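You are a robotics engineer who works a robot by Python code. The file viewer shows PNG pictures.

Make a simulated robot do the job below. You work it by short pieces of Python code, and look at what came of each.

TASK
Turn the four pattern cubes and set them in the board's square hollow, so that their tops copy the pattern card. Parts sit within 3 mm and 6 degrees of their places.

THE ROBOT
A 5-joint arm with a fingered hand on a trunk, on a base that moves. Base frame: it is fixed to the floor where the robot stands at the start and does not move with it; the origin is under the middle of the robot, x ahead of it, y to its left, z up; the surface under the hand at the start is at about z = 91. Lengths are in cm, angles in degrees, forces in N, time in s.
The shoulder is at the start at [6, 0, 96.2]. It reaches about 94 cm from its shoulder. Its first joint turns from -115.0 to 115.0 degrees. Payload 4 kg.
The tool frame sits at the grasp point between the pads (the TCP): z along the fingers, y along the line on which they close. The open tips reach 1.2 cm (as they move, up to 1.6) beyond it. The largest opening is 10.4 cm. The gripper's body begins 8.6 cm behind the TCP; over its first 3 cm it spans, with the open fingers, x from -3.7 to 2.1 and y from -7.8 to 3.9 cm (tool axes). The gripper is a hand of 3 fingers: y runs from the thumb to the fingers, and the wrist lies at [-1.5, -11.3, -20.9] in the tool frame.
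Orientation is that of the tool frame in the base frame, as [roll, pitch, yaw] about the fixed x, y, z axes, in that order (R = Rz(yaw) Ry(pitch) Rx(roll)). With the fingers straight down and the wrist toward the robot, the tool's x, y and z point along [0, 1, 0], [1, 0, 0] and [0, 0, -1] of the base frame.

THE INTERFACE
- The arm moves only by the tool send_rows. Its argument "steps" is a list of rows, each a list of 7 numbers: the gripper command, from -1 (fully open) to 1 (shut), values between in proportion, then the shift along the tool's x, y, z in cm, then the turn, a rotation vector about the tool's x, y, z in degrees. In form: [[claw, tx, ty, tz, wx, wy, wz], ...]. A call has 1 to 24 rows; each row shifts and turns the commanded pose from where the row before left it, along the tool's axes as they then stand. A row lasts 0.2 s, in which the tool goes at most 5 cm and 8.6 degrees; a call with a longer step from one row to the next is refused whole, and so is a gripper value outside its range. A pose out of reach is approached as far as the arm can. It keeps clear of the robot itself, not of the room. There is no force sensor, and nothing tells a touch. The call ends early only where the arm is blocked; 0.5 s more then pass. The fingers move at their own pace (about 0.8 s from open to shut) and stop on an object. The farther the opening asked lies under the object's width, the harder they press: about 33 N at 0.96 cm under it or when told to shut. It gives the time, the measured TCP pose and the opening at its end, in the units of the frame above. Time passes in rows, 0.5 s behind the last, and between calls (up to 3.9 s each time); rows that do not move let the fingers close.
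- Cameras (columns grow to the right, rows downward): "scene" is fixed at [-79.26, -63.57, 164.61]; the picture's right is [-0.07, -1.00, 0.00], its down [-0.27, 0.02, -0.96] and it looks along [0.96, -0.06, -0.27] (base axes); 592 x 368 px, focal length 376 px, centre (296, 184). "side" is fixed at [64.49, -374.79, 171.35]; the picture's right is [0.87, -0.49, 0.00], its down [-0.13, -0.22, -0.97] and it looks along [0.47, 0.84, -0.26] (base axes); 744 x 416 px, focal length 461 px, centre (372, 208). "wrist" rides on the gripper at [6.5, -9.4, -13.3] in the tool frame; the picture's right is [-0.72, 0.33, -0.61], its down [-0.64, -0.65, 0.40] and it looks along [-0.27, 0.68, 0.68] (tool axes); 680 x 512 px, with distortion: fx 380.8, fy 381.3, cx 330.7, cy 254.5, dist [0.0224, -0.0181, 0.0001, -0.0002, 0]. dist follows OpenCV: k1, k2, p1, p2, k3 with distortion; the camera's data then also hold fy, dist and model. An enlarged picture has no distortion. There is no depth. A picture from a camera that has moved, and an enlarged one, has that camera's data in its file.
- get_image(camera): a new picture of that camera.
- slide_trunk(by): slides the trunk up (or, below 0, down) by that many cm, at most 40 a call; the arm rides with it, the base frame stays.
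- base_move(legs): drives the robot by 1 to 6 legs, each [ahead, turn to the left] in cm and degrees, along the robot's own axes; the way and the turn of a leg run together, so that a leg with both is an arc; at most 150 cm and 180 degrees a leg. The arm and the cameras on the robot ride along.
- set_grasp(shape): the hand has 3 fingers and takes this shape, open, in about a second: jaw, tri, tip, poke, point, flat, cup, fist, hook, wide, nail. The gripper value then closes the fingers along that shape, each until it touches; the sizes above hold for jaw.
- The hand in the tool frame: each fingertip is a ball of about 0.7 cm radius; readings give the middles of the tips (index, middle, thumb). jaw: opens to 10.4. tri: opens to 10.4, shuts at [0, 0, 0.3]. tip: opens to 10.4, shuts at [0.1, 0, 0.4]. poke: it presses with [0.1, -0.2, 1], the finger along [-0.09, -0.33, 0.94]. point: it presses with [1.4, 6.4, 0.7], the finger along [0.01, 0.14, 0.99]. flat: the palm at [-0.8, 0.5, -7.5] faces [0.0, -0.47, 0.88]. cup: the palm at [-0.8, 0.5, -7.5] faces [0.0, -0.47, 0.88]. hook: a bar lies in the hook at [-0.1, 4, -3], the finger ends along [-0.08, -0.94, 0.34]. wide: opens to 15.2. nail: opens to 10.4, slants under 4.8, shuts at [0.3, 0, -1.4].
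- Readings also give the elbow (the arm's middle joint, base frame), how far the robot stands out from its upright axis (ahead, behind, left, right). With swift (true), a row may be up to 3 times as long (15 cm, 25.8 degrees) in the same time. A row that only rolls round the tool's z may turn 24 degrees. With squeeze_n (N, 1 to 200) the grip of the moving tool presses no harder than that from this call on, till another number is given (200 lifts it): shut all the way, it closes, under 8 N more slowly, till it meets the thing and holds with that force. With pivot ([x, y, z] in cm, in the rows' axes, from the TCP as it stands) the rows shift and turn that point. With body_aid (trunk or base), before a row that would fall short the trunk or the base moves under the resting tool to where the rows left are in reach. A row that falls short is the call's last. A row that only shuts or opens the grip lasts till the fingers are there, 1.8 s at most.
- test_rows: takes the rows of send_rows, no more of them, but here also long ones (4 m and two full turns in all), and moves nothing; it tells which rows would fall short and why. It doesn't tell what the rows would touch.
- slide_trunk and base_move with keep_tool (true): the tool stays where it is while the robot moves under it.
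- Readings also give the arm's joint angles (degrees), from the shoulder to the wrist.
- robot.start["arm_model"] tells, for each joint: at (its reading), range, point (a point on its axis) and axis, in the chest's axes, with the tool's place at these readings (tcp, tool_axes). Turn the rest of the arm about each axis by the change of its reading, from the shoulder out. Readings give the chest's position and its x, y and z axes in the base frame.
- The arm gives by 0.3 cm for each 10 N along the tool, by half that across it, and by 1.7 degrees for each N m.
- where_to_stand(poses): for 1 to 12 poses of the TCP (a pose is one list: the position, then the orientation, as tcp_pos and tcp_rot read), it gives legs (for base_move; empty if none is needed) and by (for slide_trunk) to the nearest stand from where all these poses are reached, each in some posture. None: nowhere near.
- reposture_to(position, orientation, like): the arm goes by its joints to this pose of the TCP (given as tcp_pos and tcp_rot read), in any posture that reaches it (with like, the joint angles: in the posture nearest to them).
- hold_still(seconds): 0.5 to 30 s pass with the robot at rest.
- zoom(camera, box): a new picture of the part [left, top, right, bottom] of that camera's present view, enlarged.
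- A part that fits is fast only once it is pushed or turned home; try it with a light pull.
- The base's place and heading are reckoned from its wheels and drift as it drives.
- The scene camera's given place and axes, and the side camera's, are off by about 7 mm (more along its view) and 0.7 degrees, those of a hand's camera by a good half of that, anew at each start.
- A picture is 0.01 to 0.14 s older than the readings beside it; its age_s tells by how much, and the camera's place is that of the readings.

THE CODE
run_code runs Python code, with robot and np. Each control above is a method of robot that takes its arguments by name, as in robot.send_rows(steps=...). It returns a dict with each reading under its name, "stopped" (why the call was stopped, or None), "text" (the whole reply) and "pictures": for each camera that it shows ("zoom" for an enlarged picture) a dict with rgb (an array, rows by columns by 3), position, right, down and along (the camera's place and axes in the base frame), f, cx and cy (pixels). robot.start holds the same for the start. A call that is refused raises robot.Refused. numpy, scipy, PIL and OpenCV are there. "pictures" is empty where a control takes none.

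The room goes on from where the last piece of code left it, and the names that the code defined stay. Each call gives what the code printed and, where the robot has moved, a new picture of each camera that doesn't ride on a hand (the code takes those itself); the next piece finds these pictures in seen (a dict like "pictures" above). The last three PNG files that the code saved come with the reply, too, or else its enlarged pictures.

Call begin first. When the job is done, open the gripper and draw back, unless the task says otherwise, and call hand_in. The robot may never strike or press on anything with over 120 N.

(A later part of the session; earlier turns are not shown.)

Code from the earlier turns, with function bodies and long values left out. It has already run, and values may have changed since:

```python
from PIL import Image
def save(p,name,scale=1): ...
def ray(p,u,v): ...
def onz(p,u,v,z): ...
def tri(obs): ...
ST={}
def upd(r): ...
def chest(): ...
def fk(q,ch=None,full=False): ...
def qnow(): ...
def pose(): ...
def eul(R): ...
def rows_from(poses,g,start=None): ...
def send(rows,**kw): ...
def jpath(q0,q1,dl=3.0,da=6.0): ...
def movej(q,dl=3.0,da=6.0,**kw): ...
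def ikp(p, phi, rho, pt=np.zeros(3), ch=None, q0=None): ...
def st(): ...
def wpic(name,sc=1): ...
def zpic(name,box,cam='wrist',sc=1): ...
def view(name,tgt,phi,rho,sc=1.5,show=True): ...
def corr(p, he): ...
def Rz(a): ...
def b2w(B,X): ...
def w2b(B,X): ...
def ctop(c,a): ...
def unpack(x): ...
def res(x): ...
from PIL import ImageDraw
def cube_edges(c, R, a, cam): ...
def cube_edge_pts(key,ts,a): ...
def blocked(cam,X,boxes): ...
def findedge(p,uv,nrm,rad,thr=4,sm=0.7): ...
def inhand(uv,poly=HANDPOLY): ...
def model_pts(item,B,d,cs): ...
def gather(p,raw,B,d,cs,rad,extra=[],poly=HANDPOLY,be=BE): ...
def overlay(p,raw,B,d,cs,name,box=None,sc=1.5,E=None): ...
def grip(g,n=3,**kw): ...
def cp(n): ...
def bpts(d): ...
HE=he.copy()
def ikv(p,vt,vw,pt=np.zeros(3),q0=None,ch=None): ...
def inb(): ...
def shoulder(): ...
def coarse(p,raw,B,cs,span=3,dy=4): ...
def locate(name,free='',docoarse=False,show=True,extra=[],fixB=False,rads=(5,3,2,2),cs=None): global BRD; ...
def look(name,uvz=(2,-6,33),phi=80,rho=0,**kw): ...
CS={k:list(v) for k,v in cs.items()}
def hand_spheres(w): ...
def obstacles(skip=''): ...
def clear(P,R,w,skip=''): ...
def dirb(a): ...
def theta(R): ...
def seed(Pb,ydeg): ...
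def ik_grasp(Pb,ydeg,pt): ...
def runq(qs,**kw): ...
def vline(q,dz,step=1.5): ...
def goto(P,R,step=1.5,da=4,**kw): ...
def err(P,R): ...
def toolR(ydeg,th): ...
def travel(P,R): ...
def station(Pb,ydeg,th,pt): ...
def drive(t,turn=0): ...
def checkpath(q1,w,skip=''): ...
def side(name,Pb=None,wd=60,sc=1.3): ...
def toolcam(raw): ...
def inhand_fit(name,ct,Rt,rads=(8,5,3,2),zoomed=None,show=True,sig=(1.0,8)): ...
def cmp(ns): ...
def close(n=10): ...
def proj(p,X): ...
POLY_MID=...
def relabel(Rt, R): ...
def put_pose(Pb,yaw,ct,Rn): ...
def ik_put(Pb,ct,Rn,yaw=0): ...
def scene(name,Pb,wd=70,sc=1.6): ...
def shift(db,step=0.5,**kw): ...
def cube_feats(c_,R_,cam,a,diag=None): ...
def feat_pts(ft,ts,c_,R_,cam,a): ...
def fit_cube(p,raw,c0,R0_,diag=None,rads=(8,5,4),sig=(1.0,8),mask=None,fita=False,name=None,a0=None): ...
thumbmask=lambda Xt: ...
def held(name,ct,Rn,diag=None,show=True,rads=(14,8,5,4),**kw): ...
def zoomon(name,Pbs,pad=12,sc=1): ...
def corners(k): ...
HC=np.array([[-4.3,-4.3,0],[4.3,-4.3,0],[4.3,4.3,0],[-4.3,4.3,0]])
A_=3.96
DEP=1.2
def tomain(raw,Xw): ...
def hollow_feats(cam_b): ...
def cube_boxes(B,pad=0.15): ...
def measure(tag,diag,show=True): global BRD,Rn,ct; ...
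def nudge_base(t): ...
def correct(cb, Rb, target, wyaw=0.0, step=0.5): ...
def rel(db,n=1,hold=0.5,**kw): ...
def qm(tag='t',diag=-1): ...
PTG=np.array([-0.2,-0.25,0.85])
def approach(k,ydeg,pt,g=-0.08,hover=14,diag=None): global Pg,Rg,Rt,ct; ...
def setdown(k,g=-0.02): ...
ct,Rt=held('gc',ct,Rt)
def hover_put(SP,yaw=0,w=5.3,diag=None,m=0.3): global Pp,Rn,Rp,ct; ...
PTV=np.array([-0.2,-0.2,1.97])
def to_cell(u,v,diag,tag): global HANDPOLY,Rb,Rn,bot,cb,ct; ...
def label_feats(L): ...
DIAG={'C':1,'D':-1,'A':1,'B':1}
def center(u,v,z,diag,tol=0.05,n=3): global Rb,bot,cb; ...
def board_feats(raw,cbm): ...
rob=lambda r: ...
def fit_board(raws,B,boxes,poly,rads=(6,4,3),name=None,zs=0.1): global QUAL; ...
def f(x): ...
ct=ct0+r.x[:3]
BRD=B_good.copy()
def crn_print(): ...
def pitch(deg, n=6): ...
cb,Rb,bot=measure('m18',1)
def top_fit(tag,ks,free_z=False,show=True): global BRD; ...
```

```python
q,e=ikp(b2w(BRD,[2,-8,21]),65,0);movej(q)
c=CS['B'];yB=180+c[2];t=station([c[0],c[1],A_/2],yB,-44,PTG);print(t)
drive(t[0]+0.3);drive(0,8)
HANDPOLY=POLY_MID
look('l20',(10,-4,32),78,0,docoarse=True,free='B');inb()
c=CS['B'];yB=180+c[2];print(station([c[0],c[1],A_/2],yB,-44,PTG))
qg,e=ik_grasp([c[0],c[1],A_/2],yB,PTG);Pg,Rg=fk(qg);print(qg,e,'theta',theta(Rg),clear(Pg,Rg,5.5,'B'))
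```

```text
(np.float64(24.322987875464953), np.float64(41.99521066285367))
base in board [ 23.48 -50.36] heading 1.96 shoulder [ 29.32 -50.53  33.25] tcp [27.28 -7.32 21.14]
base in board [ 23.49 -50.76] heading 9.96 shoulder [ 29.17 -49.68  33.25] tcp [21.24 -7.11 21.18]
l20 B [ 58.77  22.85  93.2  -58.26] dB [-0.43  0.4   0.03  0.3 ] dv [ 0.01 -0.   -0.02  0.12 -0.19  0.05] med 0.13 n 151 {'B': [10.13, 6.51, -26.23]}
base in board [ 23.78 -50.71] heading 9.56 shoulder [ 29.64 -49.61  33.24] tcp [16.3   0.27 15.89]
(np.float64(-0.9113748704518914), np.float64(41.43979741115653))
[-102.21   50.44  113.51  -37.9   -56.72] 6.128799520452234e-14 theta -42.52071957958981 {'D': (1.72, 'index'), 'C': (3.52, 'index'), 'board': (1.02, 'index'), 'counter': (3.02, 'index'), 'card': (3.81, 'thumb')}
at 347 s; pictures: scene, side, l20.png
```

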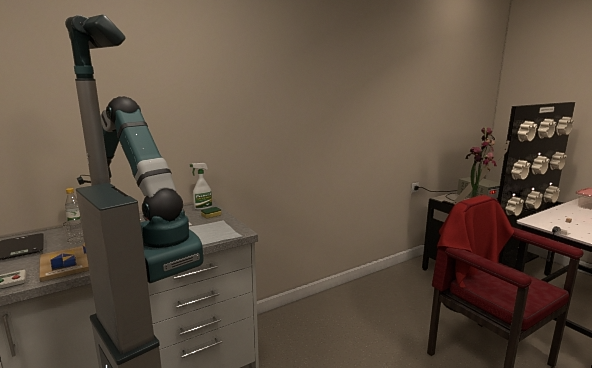

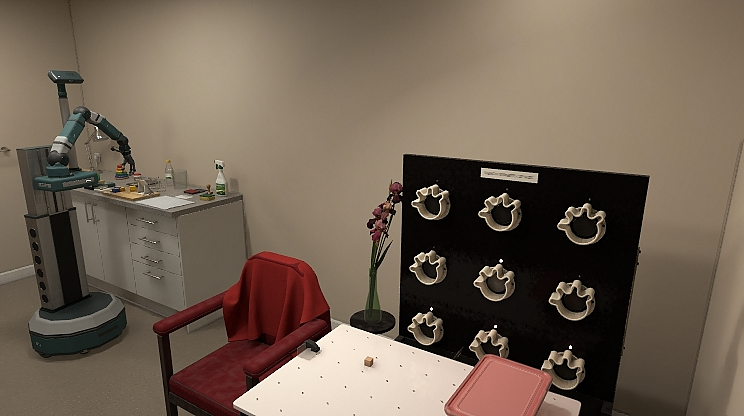

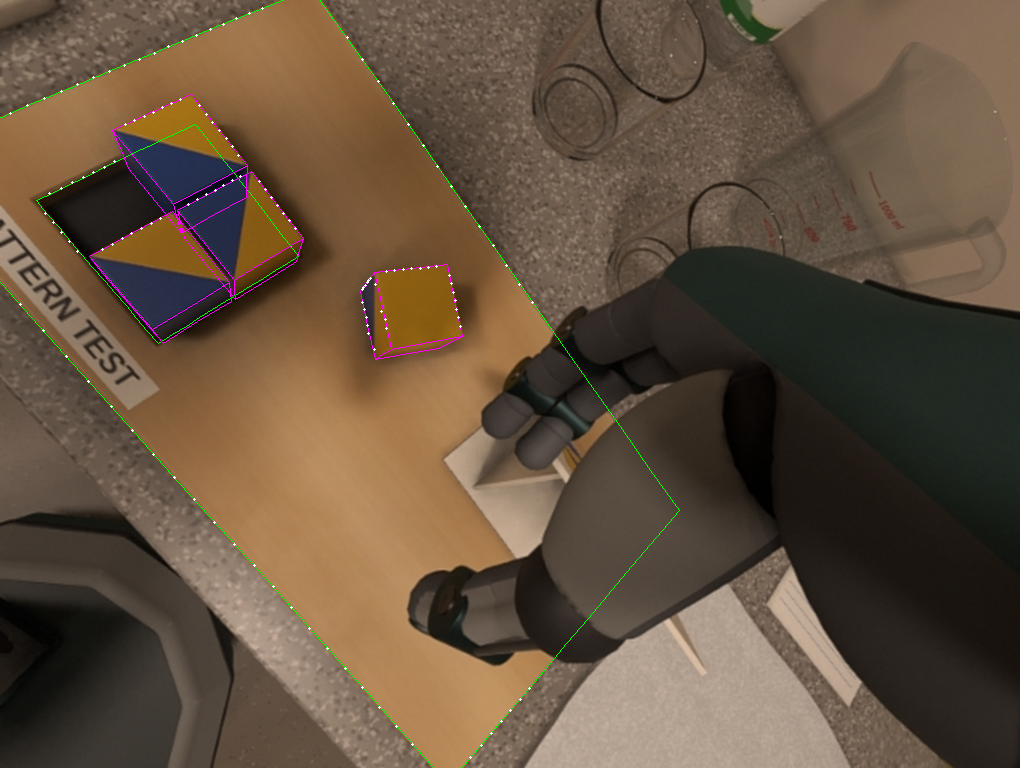

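```python
CS['B'][2]=-26.6
approach('B',180-26.6,PTG,g=-0.05,hover=13)
P_,R_=pose();db=(R_@(ct-PTG))@Rz(BRD[3]);print(db);assert np.abs(db).max()<0.6;rel(db,1)
ct,Rt=held('ga',PTG,Rt,show=False)
close(12);ct,Rt=held('gb',ct,Rt,show=False)
rel([0,0,2],5);ct,Rt=held('gc',ct,Rt);st()
assert np.linalg.norm(ct-PTG)<0.5
CS.pop('B')
Rn=np.stack([-Rt[:,0],-Rt[:,2],-Rt[:,1]],1);print(np.linalg.det(Rn))
rel([0,0,13],9,0);ct,Rn=held('gd',ct,Rn,-1,show=False)
for sp in[(10.5,-2.5),(11.5,-3.5),(12.5,-3.5)]:
    qp,e,ang=ik_put([*sp,A_/2],ct,Rn,60);Pp,Rp=fk(qp);print(sp,qp,round(e,3),ang,theta(Rp),clear(Pp,Rp,5.3))
```

```text
grasp [-102.18   50.34  113.25  -37.1   -56.14] 0.0 theta -41.9 {'D': (1.78, 'index'), 'C': (3.58, 'index'), 'board': (1.03, 'index'), 'counter': (3.03, 'index'), 'card': (3.84, 'thumb')}
hover [-102.18   30.78  118.09  -22.38  -56.14] 0.0 {'card': (2.41, 'middle')}
(array([-0.22,  0.04, -0.13]), array([0.13, 0.02, 0.13]))
(array([-0.02,  0.01,  0.06]), array([ 0.12, -0.22,  0.03]))
ga in tool [-0.32 -0.31  0.97] turn [-0.07 -0.6  -0.62] | board [10.24  6.65  2.03] [  0.6   -0.37 -26.1 ] med 0.55 88
[ 0.12  0.12 -0.01]
ga in tool [-0.19 -0.28  0.97] turn [ 0.59 -0.05  0.43] | board [10.33  6.6   1.99] [  0.54  -0.52 -27.01] med 0.5 81
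closed 3.51 3.51 [[0.53, 2.33, 0.45], [-1.04, 2.5, 0.32], [0.0, -2.69, 0.36]]
gb in tool [-0.2  -0.26  0.9 ] turn [0.49 0.16 0.68] | board [10.29  6.56  2.03] [  0.38  -0.43 -27.85] med 0.28 78
gc in tool [-0.22 -0.22  0.94] turn [-0.54  0.99 -0.58] | board [10.21  6.74  3.98] [ -0.62  -0.5  -27.01] med 0.29 78
t 360.8 tcp [69.06, 17.86, 97.73] [-179.7, 42.0, -174.8] q [-101.9   47.   114.6  -35.2  -56.5] w 3.51 chest [28.17, -23.99, 126.44] base [28.15, -24.06, -48.7]
0.9999999999999992
gd in tool [-0.22 -0.22  0.95] turn [ 0.17 -0.25  0.41] | board [10.31  6.59 17.  ] [-89.63   0.35 152.56] med 0.28 97
(10.5, -2.5) [-97.52  51.87 131.32 -61.13  60.67] 0.0 [ 0.    0.   63.19] 47.630875374639075 {'board': (1.0, 'middle'), 'counter': (3.0, 'middle'), 'card': (2.15, 'middle')}
(11.5, -3.5) [-96.75  51.8  133.46 -63.19  60.67] 0.0 [ 0.    0.   62.42] 47.630875374639025 {'board': (1.0, 'middle'), 'counter': (3.0, 'middle'), 'card': (2.64, 'index')}
(12.5, -3.5) [-95.63  51.79 134.04 -63.76  60.67] 0.0 [ 0.   0.  61.3] 47.630875374639 {'board': (1.0, 'middle'), 'counter': (3.0, 'middle'), 'card': (2.45, 'index')}
at 363 s; pictures: scene, side, gb.png, gc.png, gd.png
```

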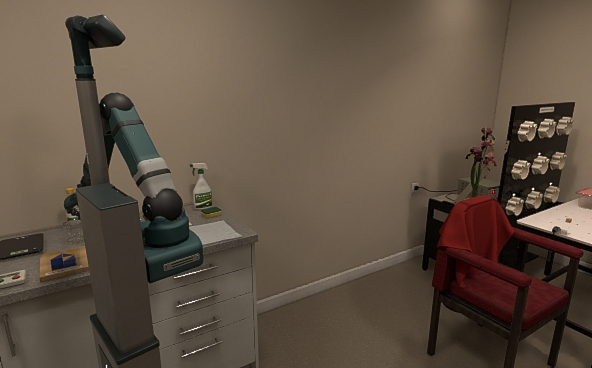

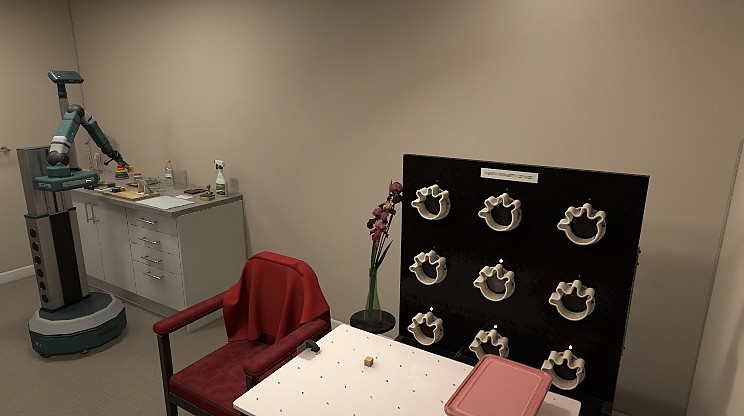

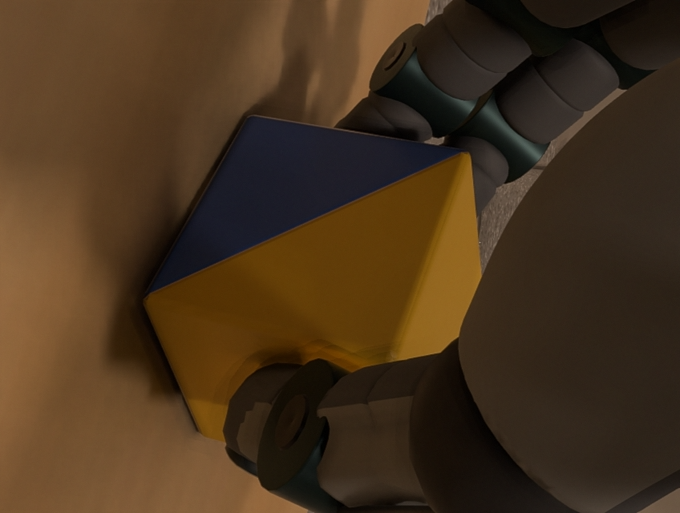

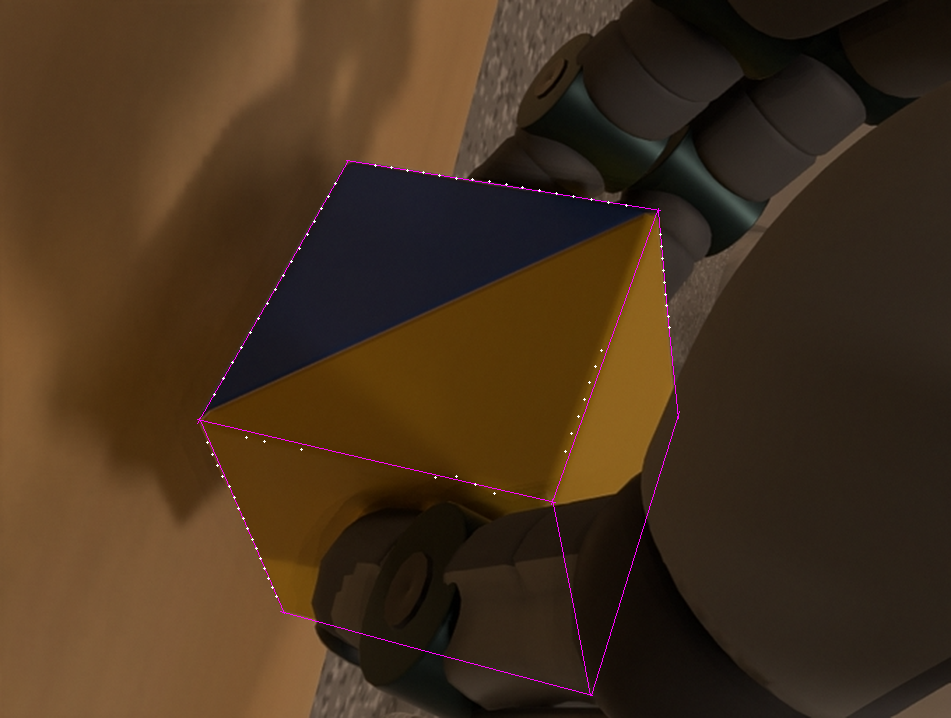

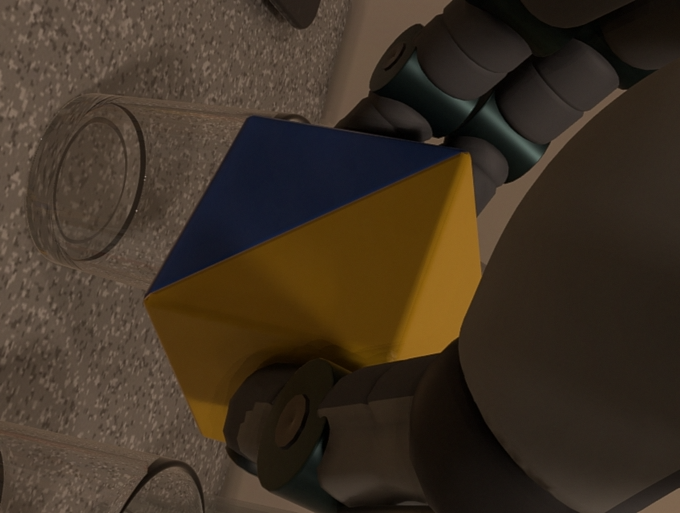

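```python
SP=[11,-3.3,A_/2]
hover_put(SP,62,diag=-1)
P_,R_=pose();aw=eul(Rz(BRD[3]).T@R_@Rn);assert np.abs(aw[:2]).max()<3
setdown('B');shift([0,-1,12],2)
CS['B'][2]-=90   # its y axis is now the grasp axis
HANDPOLY=POLY_MID
look('l21',(8,-6,33),78,0,free='B');inb()
c=CS['B'];print(station([c[0],c[1],A_/2],90+c[2],0,PTV))
```

```text
put [-97.24  51.81 132.85 -62.6   60.67] 0.0 [ 0.    0.   62.91] theta 47.6 {'board': (1.0, 'middle'), 'counter': (3.0, 'middle'), 'card': (2.69, 'index')}
hover [-97.24  21.44 141.58 -40.95  60.67] 0.0 {}
(array([-0.26,  0.1 ,  0.14]), array([0.39, 0.23, 0.04]))
pa in tool [-0.23 -0.26  0.92] turn [0.36 0.09 0.12] | board [10.75 -3.25  4.14] [ 0.46  0.09 63.13] med 0.14 96
pb in tool [-0.17 -0.27  0.88] turn [-0.26 -0.1   0.27] | board [10.77 -3.22  2.07] [ 0.47  0.05 62.68] med 0.29 95
pc in tool [-0.06 -0.28  0.8 ] turn [-0.11  0.11 -0.04] | board [10.76 -3.13  2.04] [ 0.47 -0.06 62.63] med 0.28 97
l21 B [ 58.79  22.95  93.21 -58.25] dB [0.03 0.11 0.01 0.01] dv [ 0.   -0.   -0.01  0.19 -0.08  0.05] med 0.12 n 148 {'B': [10.66, -3.26, -27.39]}
base in board [ 23.85 -50.8 ] heading 9.55 shoulder [ 29.57 -49.74  33.22] tcp [13.73 -1.49 17.01]
(np.float64(-46.16963460110869), np.float64(49.25268383088087))
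at 382 s; pictures: scene, side, pb.png, pc.png, l21.png
```

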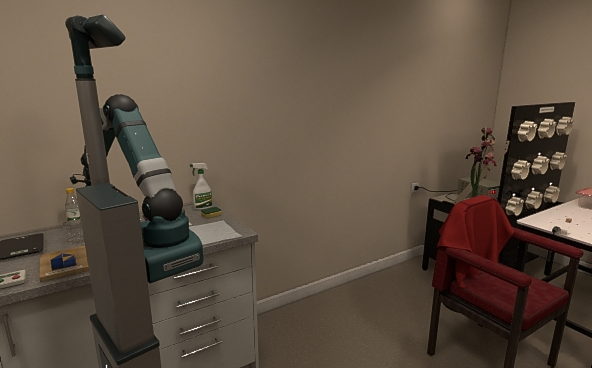

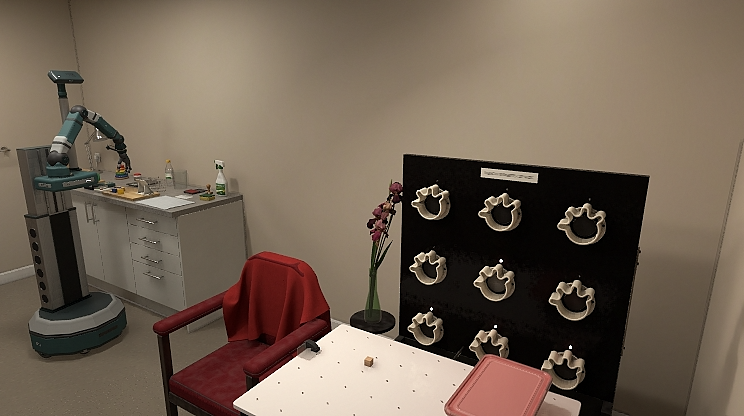

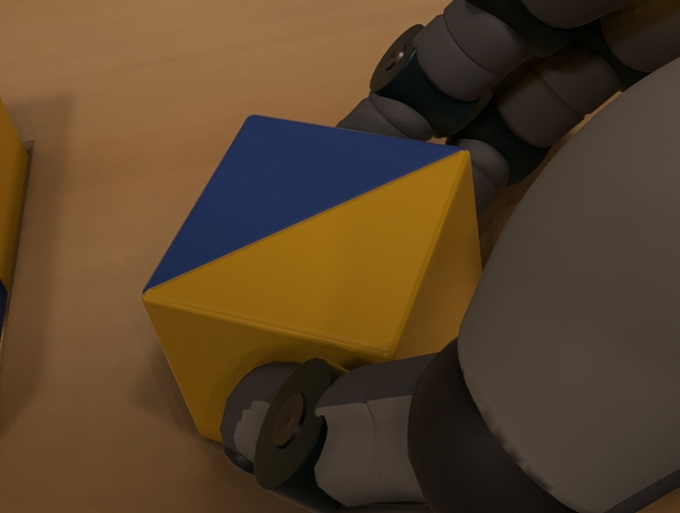

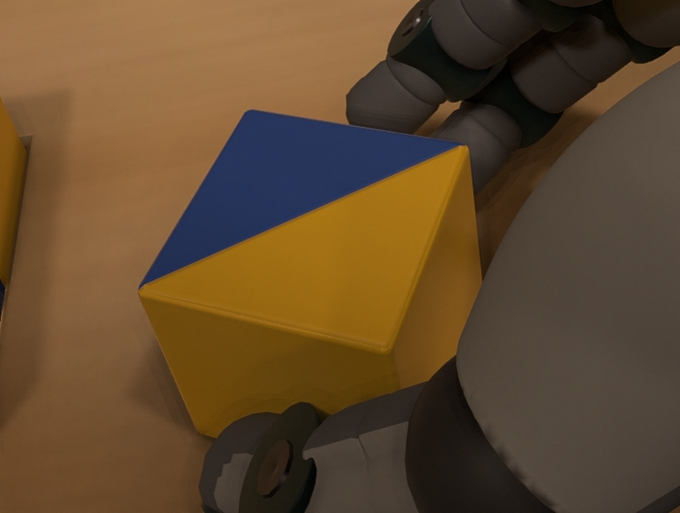

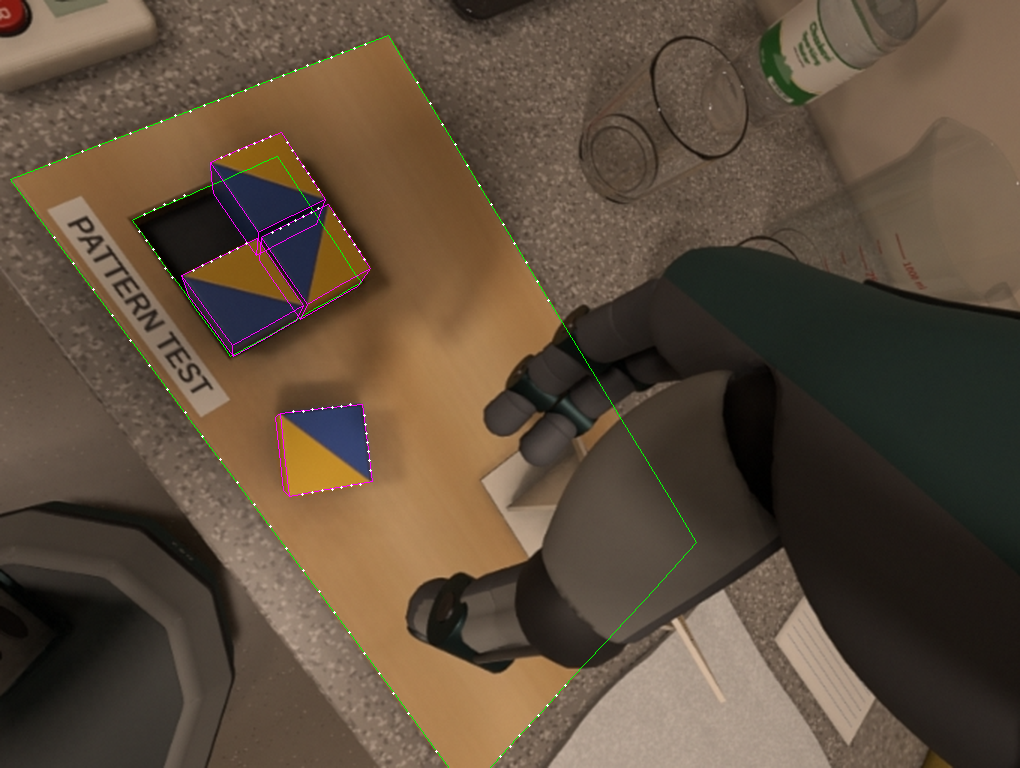

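```python
q,e=ikp(b2w(BRD,[18,-9,22]),65,0);print(checkpath(q,5.3));movej(q)
drive(0,-8)
PTV=np.array([-0.22,-0.2,2.0])
c=CS['B'];t=station([c[0],c[1],A_/2],90+c[2],0,PTV);print(t)
drive(t[0])
look('l22',(5,-7,32),76,0,docoarse=True,free='B',show=False);inb()
c=CS['B'];t=station([c[0],c[1],A_/2],90+c[2],0,PTV);print(t)
if abs(t[0])>1.2:
    drive(t[0]);wpic('l22');locate('l22',docoarse=True,show=False)
approach('B',90-27.4,PTV,g=-0.02,hover=12,diag=1);Rn=Rt
P_,R_=pose();db=(R_@(ct-PTV))@Rz(BRD[3]);print(db);assert np.abs(db).max()<0.6;rel(db,1)
ct,Rn=held('ga',PTV,Rn,1,show=False)
close(10);ct,Rn=held('gb',ct,Rn,1,show=False)
rel([0,0,1],4,2);ct,Rn=held('gc',ct,Rn,1);st()
print('tips in cube frame',(np.array(ST['fingertips'])-ct)@Rn)
```

```text
{}
base in board [ 23.85 -50.28] heading 1.95 shoulder [ 29.64 -50.63  33.31] tcp [23.6  -8.47 21.74]
(np.float64(-42.75028098143882), np.float64(42.995716926260634))
base in board [-19.9 -51.8] heading 1.75 shoulder [-13.87 -51.83  33.17] tcp [-19.92  -9.73  21.82]
l22 B [ 58.9   22.98  93.21 -57.78] dB [ 0.11  0.02 -0.    0.46] dv [ 0.01 -0.   -0.01 -0.03  0.01 -0.02] med 0.13 n 129 {'B': [10.67, -3.26, -28.08]}
base in board [-20.34 -51.74] heading 1.28 shoulder [-14.09 -51.85  33.11] tcp [12.29 -7.53 15.77]
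(np.float64(0.31365950758261374), np.float64(43.22251108998099))
grasp [-60.46  42.13 113.83 -12.95  -1.04] 0.0 theta -0.6 {'board': (2.82, 'index'), 'card': (3.29, 'middle')}
hover [-60.46  25.75 115.1    2.15  -1.04] 0.0 {}
(array([0.01, 0.15, 0.1 ]), array([ 0.14, -0.39,  0.09]))
(array([-0.02, -0.12, -0.05]), array([ 0.14, -0.39,  0.09]))
ga in tool [-0.27 -0.12  1.96] turn [-0.17 -0.09 -0.09] | board [10.74 -3.34  1.97] [  0.17  -0.09 -27.98] med 0.32 116
[0.08 0.05 0.04]
ga in tool [-0.17 -0.21  1.95] turn [-0.06 -0.   -0.04] | board [10.68 -3.36  2.02] [  0.23  -0.09 -27.94] med 0.27 117
closed 3.6 3.56 [[0.57, 2.44, 0.38], [-1.07, 2.51, 0.4], [-0.01, -2.63, 0.32]]
gb in tool [-0.18 -0.17  1.93] turn [ 0.19 -0.69  0.12] | board [10.69 -3.31  2.1 ] [  0.05  -0.78 -28.06] med 0.1 109
gc in tool [-0.18 -0.17  1.94] turn [ 0.24  0.35 -0.05] | board [10.67 -3.36  3.01] [ -0.2   -0.44 -28.01] med 0.14 118
t 402.3 tcp [61.88, 12.38, 98.16] [179.7, 0.9, 94.9] q [-60.3  40.8 114.6 -12.6  -1.3] w 3.56 chest [4.21, 12.25, 126.32] base [4.28, 12.6, -56.5]
tips in cube frame [[-0.79  2.58  1.58]
 [ 0.85  2.67  1.57]
 [-0.15 -2.48  1.6 ]]
at 402 s; pictures: scene, side, ga.png, gb.png, gc.png
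```

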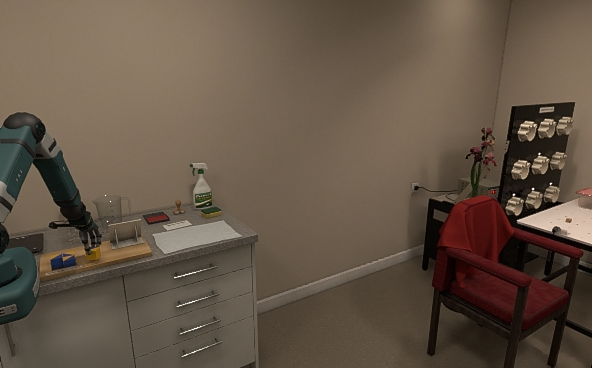

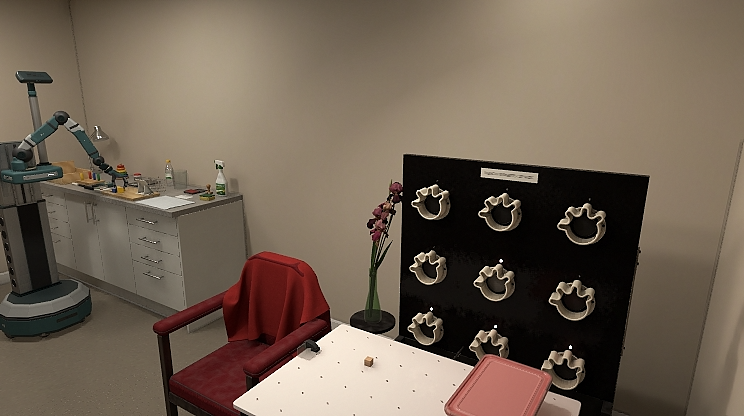

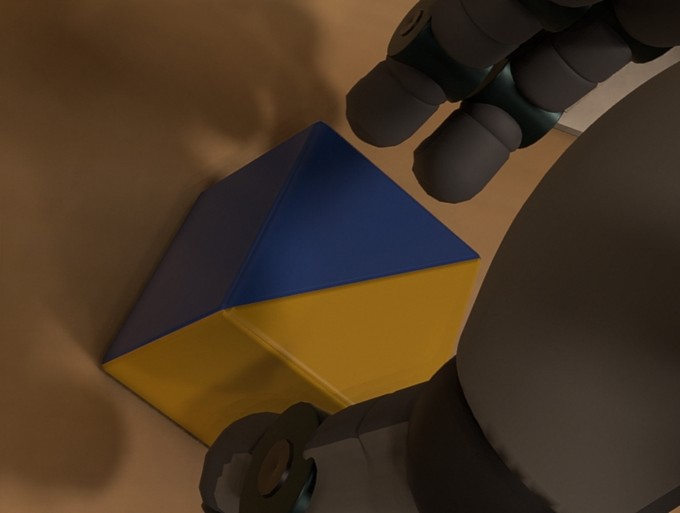

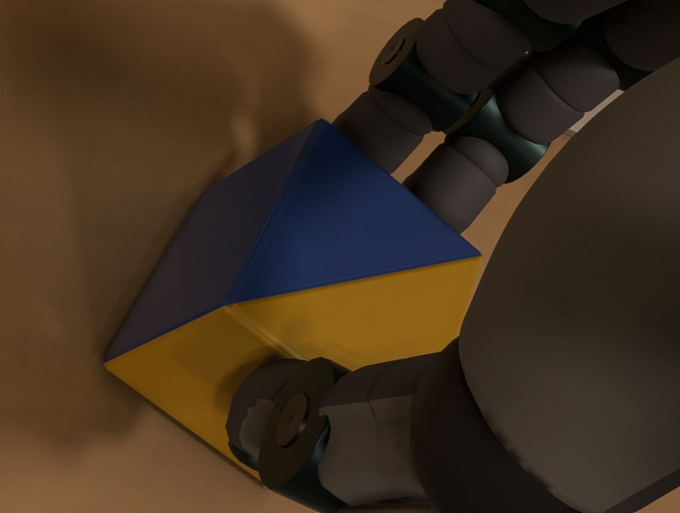

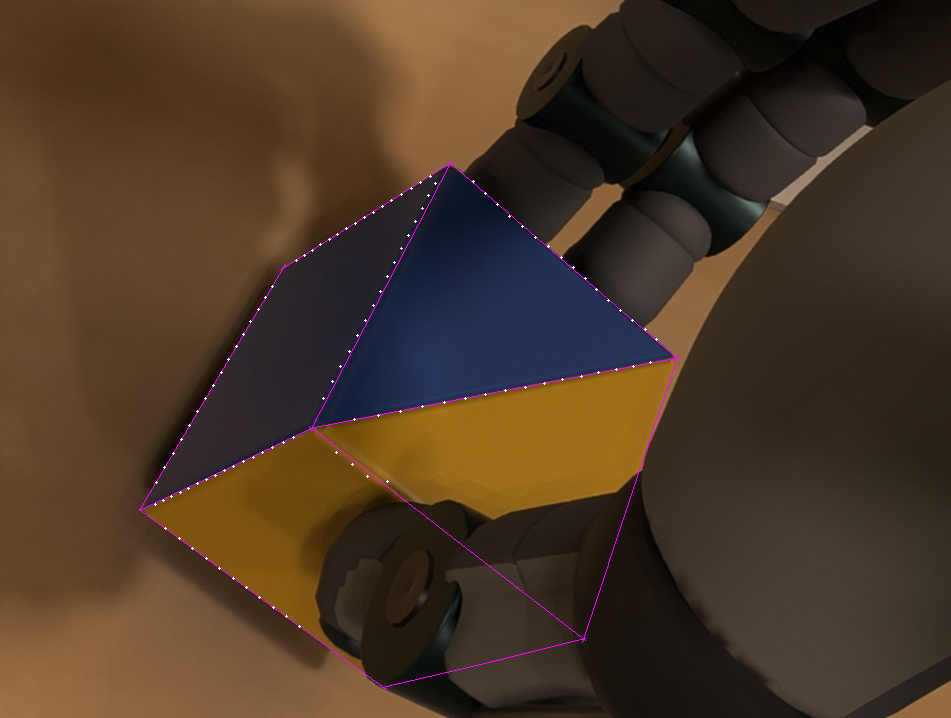

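```python
CS.pop('B')
rel([0,0,14],10,0)
q,e=ikp(b2w(BRD,[-12,-7,20]),60,0);print(checkpath(q,4));movej(q)
to_cell(-2.2,-2.3,1,'l23')
print(QUAL)
cb,Rb,bot=measure('m19',1);crn_print()
```

```text
{}
(np.float64(13.2362985543742), np.float64(37.88189587579189))
base in board [ -6.6  -51.62] heading 1.38 shoulder [ -0.74 -51.43  33.32] tcp [ 1.2  -6.72 20.1 ]
l23 B [ 58.81  23.08  93.2  -57.73] dB [-0.09  0.1  -0.    0.05] dv [ 0.01 -0.   -0.01  0.02 -0.15  0.03] med 0.08 n 106 {}
base in board [ -6.52 -51.59] heading 1.33 shoulder [ -0.64 -51.4   33.13] tcp [ 2.66 -2.05 15.4 ]
gd in tool [-0.16 -0.15  1.97] turn [-0.54  0.76  0.05] | board [ 2.74 -2.84 13.58] [-18.78   0.92  -6.76] med 0.14 119
(np.float64(-1.1390343182178222), np.float64(37.962116058833864))
base in board [ -7.59 -51.66] heading 1.23 shoulder [ -1.66 -51.47  33.15] tcp [ 1.63 -2.23 15.39]
l23 B [ 58.73  23.13  93.25 -57.75] dB [-0.08  0.05  0.04 -0.02] dv [-0.01  0.    0.02 -0.04 -0.11 -0.  ] med 0.12 n 103 {}
(np.float64(-0.219713268008737), np.float64(37.98167062329689))
[-88.09  31.32 125.92 -14.22  -2.06] 4.0100333837592476e-14 [-0.    0.    0.28] {}
{}
(array([-0.07,  0.41,  0.02]), array([0.04, 0.12, 0.03]))
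l23m dB [ 0.17 -0.1  -0.04  0.03] med 0.13 (0.19, 0.95) 186 | ct [-0.11 -0.15  1.97] | centre [-2.55 -2.07  6.03] bottom [-2.55 -2.07  4.05] rpy [-0.1   0.04 -0.69] | tcp [-2.65 -1.83  8.  ]
0.9489795918367347
m19 dB [ 0. -0.  0.  0.] med 0.12 (0.2, 0.94) 186 | ct [-0.11 -0.16  1.97] | centre [-2.55 -2.07  6.03] bottom [-2.55 -2.07  4.05] rpy [-0.09  0.03 -0.69] | tcp [-2.65 -1.83  8.  ]
corners [[-4.55, -4.03, 4.05], [-4.51, -0.07, 4.05], [-0.59, -4.08, 4.05], [-0.55, -0.12, 4.04]] tips [[-3.31, 0.51, 7.6], [-1.63, 0.52, 7.63], [-2.74, -4.56, 7.72]]
at 415 s; pictures: scene, side, l23mh.png, m19c.png, m19h.png
```

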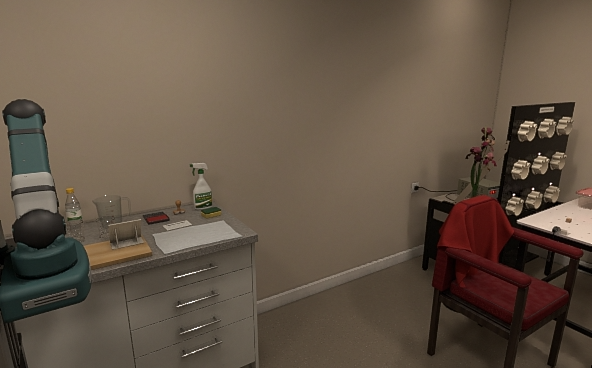

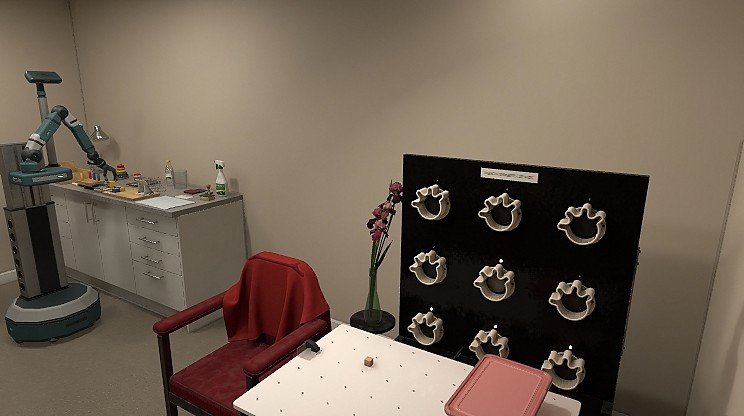

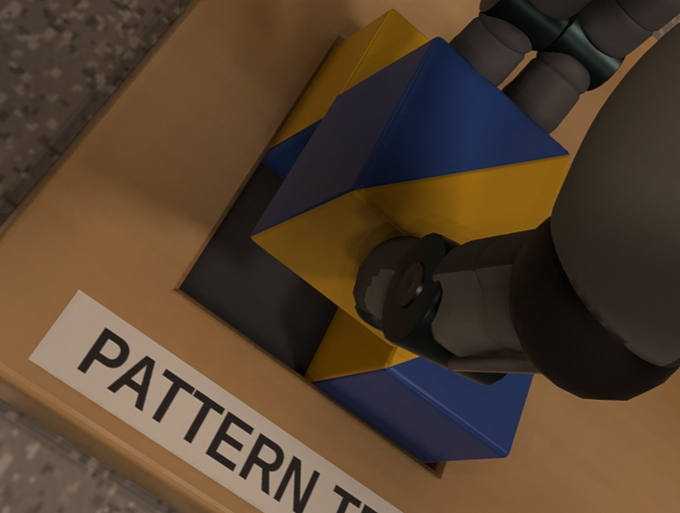

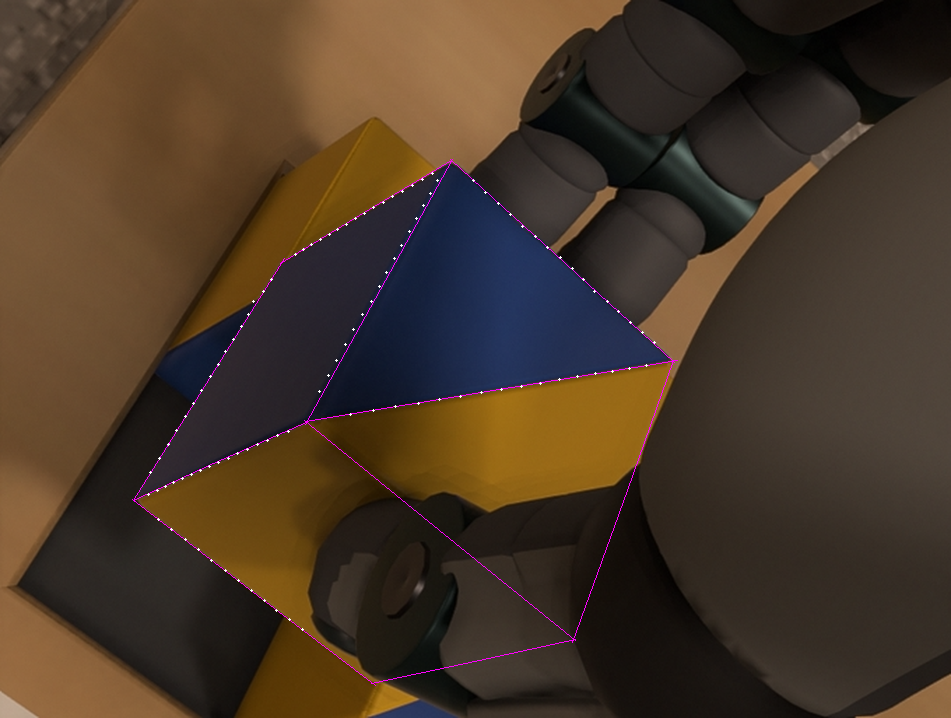

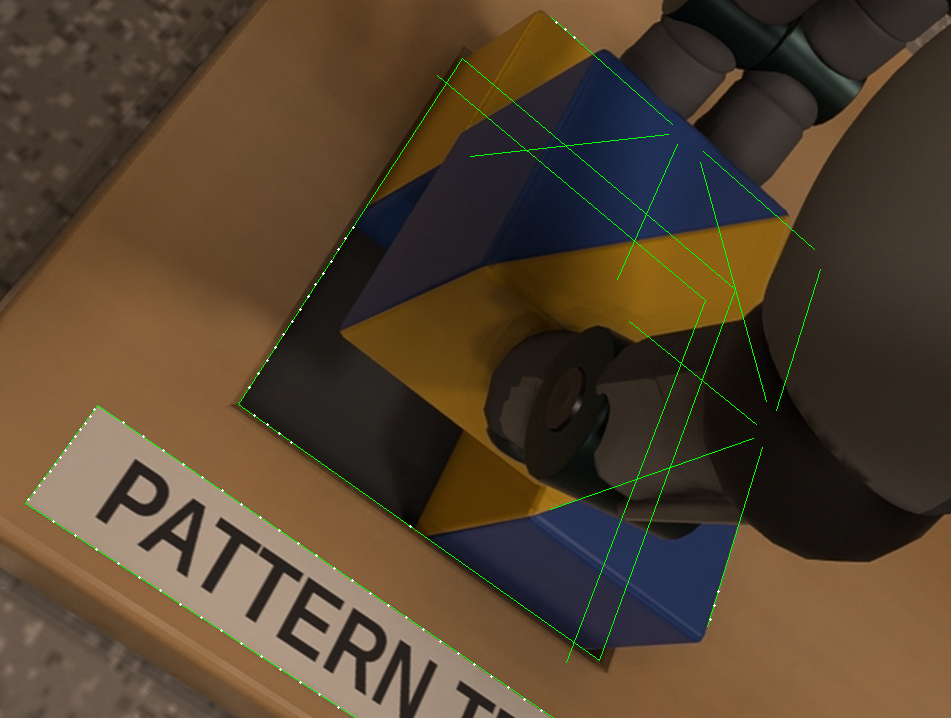

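```python
def step(d_,tag,show=False):
    global cb,Rb,bot
    d_=np.array(d_,float);pred=bot+d_
    rel(d_,max(1,int(np.ceil(np.linalg.norm(d_)/0.35))));cb,Rb,bot=measure(tag,1,show)
    assert QUAL>0.75 and np.abs(bot-pred).max()<0.28,(QUAL,bot,pred)
step([0.1,-0.25,0],'n1')
step([0,0,0.8-bot[2]],'n2')
d_=np.array([-2.05,-2.03,bot[2]])-bot;assert np.abs(d_).max()<0.6
step(d_,'n3',True);crn_print()
_=side('sd',[-2,0,3],24)
```

```text
n1 dB [ 0.01 -0.03 -0.09 -0.04] med 0.12 (0.21, 0.85) 183 | ct [-0.11 -0.16  1.97] | centre [-2.42 -2.39  6.04] bottom [-2.42 -2.39  4.06] rpy [ 0.02 -0.11 -0.74] | tcp [-2.58 -2.44  8.13]
n2 dB [-0.06 -0.09  0.1   0.03] med 0.13 (0.11, 0.95) 165 | ct [-0.12 -0.18  1.94] | centre [-2.41 -2.46  2.62] bottom [-2.41 -2.46  0.64] rpy [-0.08 -0.21  0.03] | tcp [-2.75 -2.27  4.63]
n3 dB [ 0.01 -0.02 -0.04 -0.04] med 0.12 (0.19, 0.87) 174 | ct [-0.12 -0.18  1.94] | centre [-2.1  -1.99  2.72] bottom [-2.08 -1.99  0.74] rpy [-0.06 -0.48 -0.17] | tcp [-2.41 -1.66  4.69]
corners [[-4.07, -3.97, 0.73], [-4.06, -0.01, 0.72], [-0.11, -3.98, 0.76], [-0.1, -0.02, 0.76]] tips [[-2.88, 0.61, 4.27], [-1.2, 0.62, 4.3], [-2.2, -4.38, 4.31]]
at 420 s; pictures: scene, side, n3c.png, n3h.png, sd.png
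```

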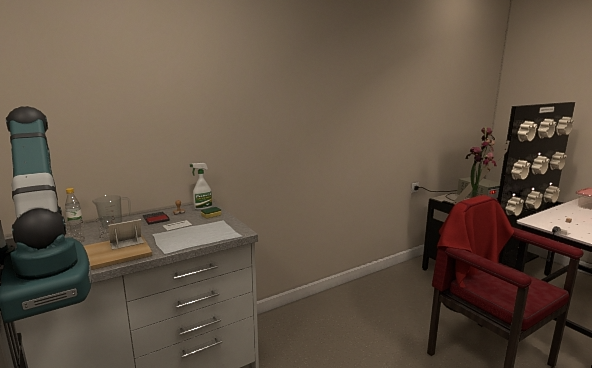

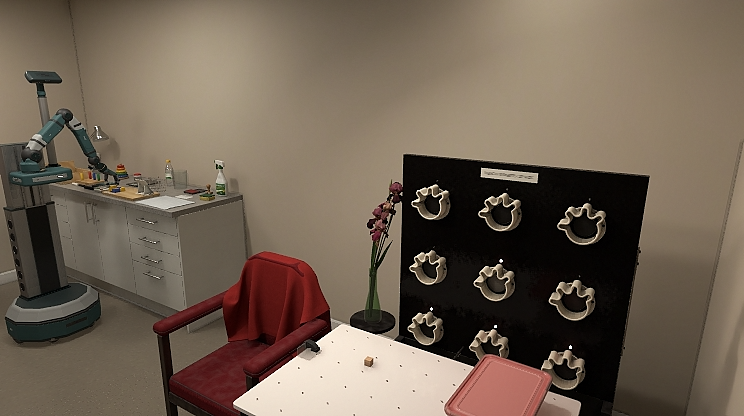

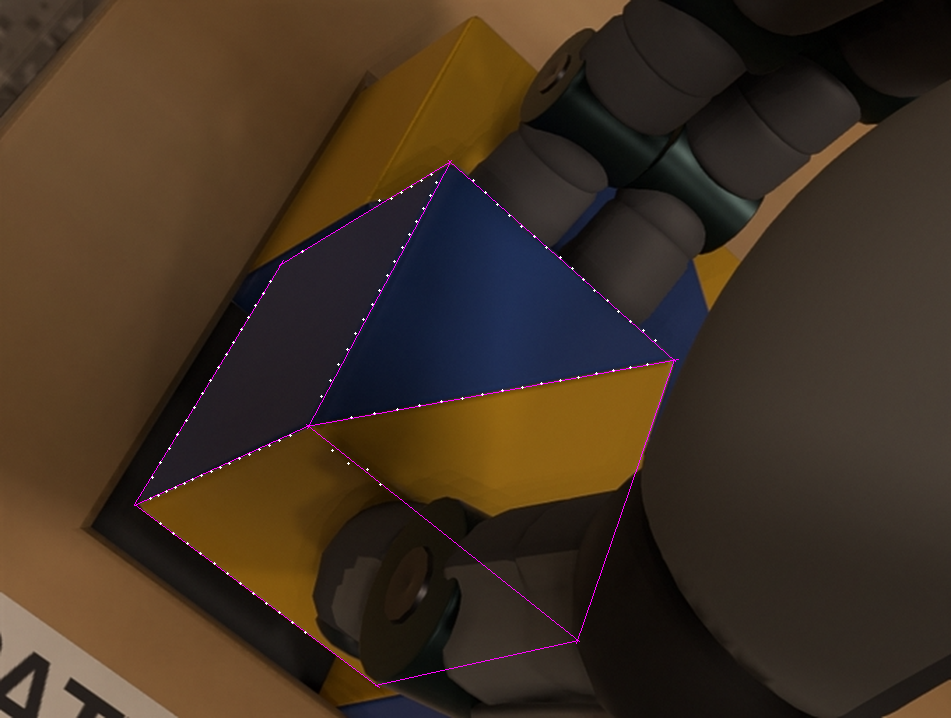

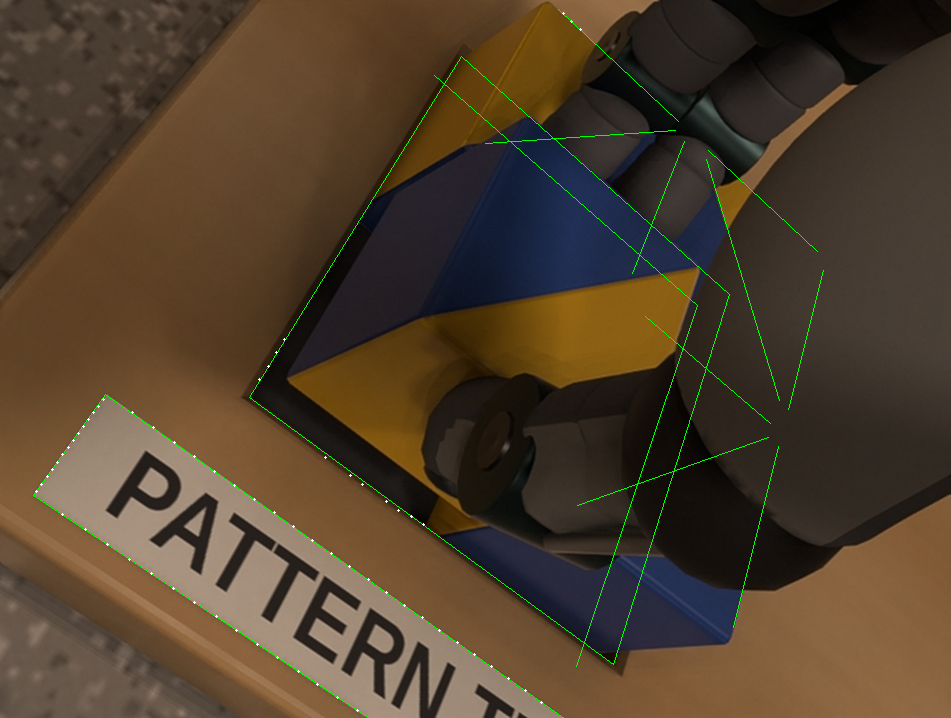

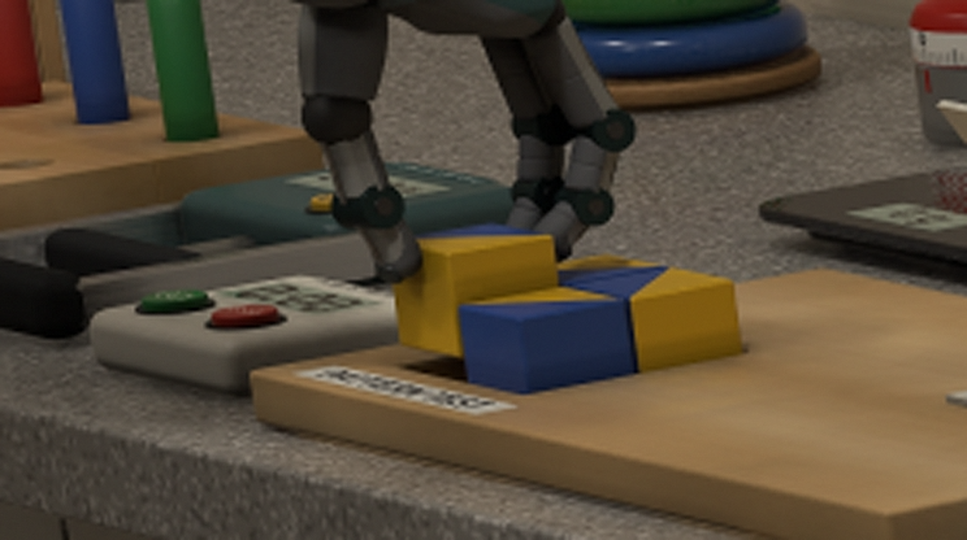

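```python
step([0.08,0.02,-0.4],'n4');crn_print()
d_=np.array([-2.0,-1.96,0.03])-bot;d_[:2]=np.where(np.abs(d_[:2])<0.04,0,d_[:2]);assert np.abs(d_[:2]).max()<0.2 and d_[2]>-0.5
step(d_,'n5',True);crn_print()
_=side('sd',[-2,0,3],24)
```

```text
n4 dB [-0.12  0.2  -0.03 -0.01] med 0.13 (0.1, 0.72) 167 | ct [-0.13 -0.18  1.95] | centre [-1.86 -1.93  2.27] bottom [-1.84 -1.94  0.29] rpy [-0.09 -0.49 -0.16] | tcp [-1.96 -1.76  4.22]
Traceback (most recent call last):
  File "code68", line 2, in <module>
    step([0.08,0.02,-0.4],'n4');crn_print()
    ~~~~^^^^^^^^^^^^^^^^^^^^^^^
  File "code67", line 6, in step
    assert QUAL>0.75 and np.abs(bot-pred).max()<0.28,(QUAL,bot,pred)
           ^^^^^^^^^^^^^^^^^^^^^^^^^^^^^^^^^^^^^^^^^
AssertionError: (0.7184466019417476, array([-1.84, -1.94,  0.29]), array([-2.  , -1.97,  0.34]))
at 422 s; pictures: scene, side, n4c.png, n4h.png
```

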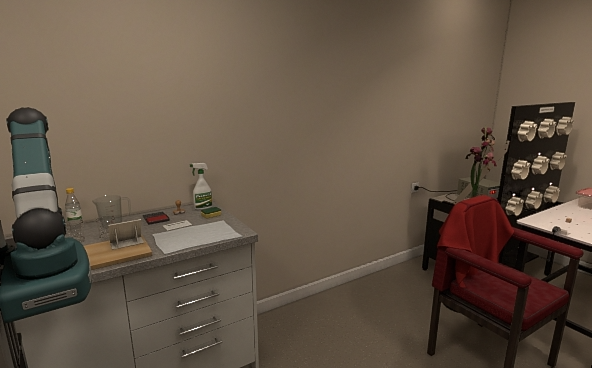

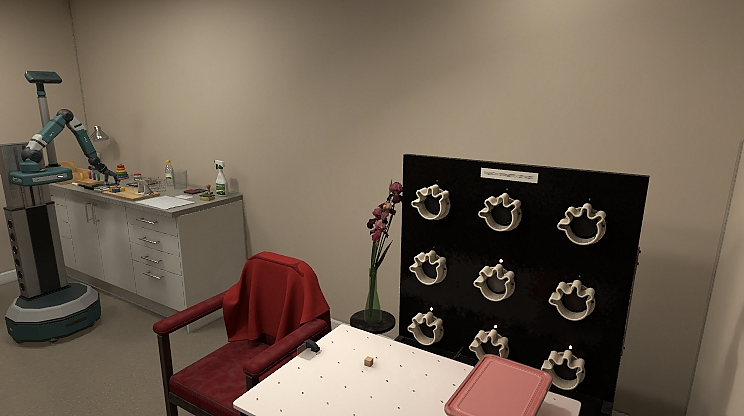

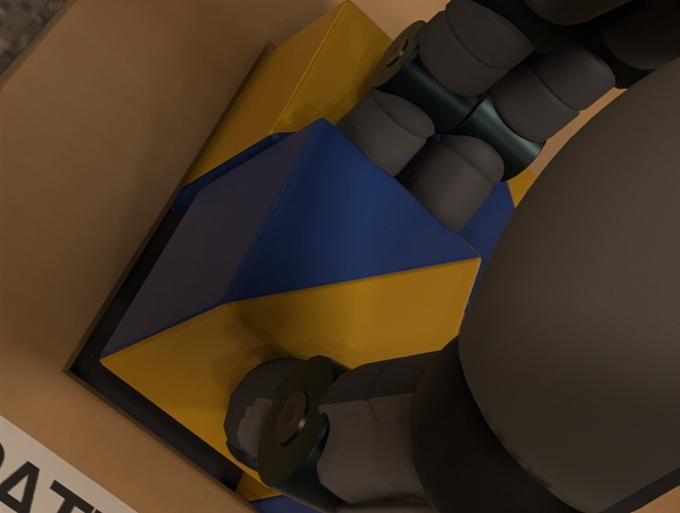

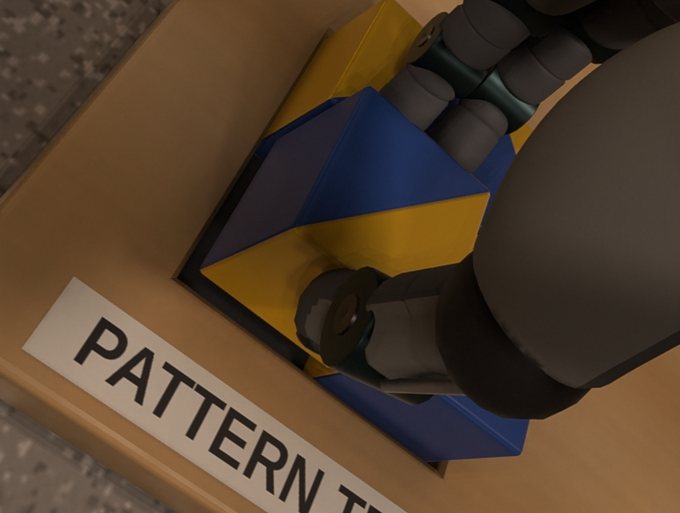

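```python
_blocked=blocked
def blocked(cam,X,boxes):
    out=_blocked(cam,X,boxes)
    Xb=w2b(BRD,X);cbm=w2b(BRD,cam)
    if cbm[0]<-5.5 and cbm[1]<-5.5:
        out&=~(((Xb[:,0]<-3.7)|(Xb[:,1]<-3.7))&(Xb[:,2]<0.4)&(Xb[:,2]>-0.6))
    return out
BRD=np.array([58.86,22.89,93.2,-57.76]) if False else BRD
for i in range(2):
    cb,Rb,bot=measure('n4',1,True);print(BRD,QUAL)
crn_print()
```

```text
n4 dB [ 0.14 -0.04 -0.29 -0.06] med 0.12 (0.36, 0.71) 192 | ct [-0.13 -0.18  1.95] | centre [-1.94 -2.01  2.58] bottom [-1.93 -2.01  0.6 ] rpy [-0.09 -0.5  -0.09] | tcp [-2.06 -1.86  4.5 ]
[ 58.89  23.05  92.87 -57.83] 0.7130044843049327
n4 dB [ 0.   -0.   -0.01  0.01] med 0.14 (0.36, 0.71) 192 | ct [-0.13 -0.18  1.95] | centre [-1.95 -2.01  2.59] bottom [-1.93 -2.01  0.61] rpy [ 0.01 -0.56 -0.12] | tcp [-2.06 -1.86  4.51]
[ 58.89  23.05  92.86 -57.83] 0.7130044843049327
corners [[-3.91, -3.99, 0.6], [-3.9, -0.03, 0.6], [0.05, -4.0, 0.63], [0.06, -0.04, 0.63]] tips [[-2.73, 0.59, 4.15], [-1.05, 0.6, 4.18], [-2.05, -4.4, 4.18]]
at 422 s; pictures: n4c.png, n4h.png
```

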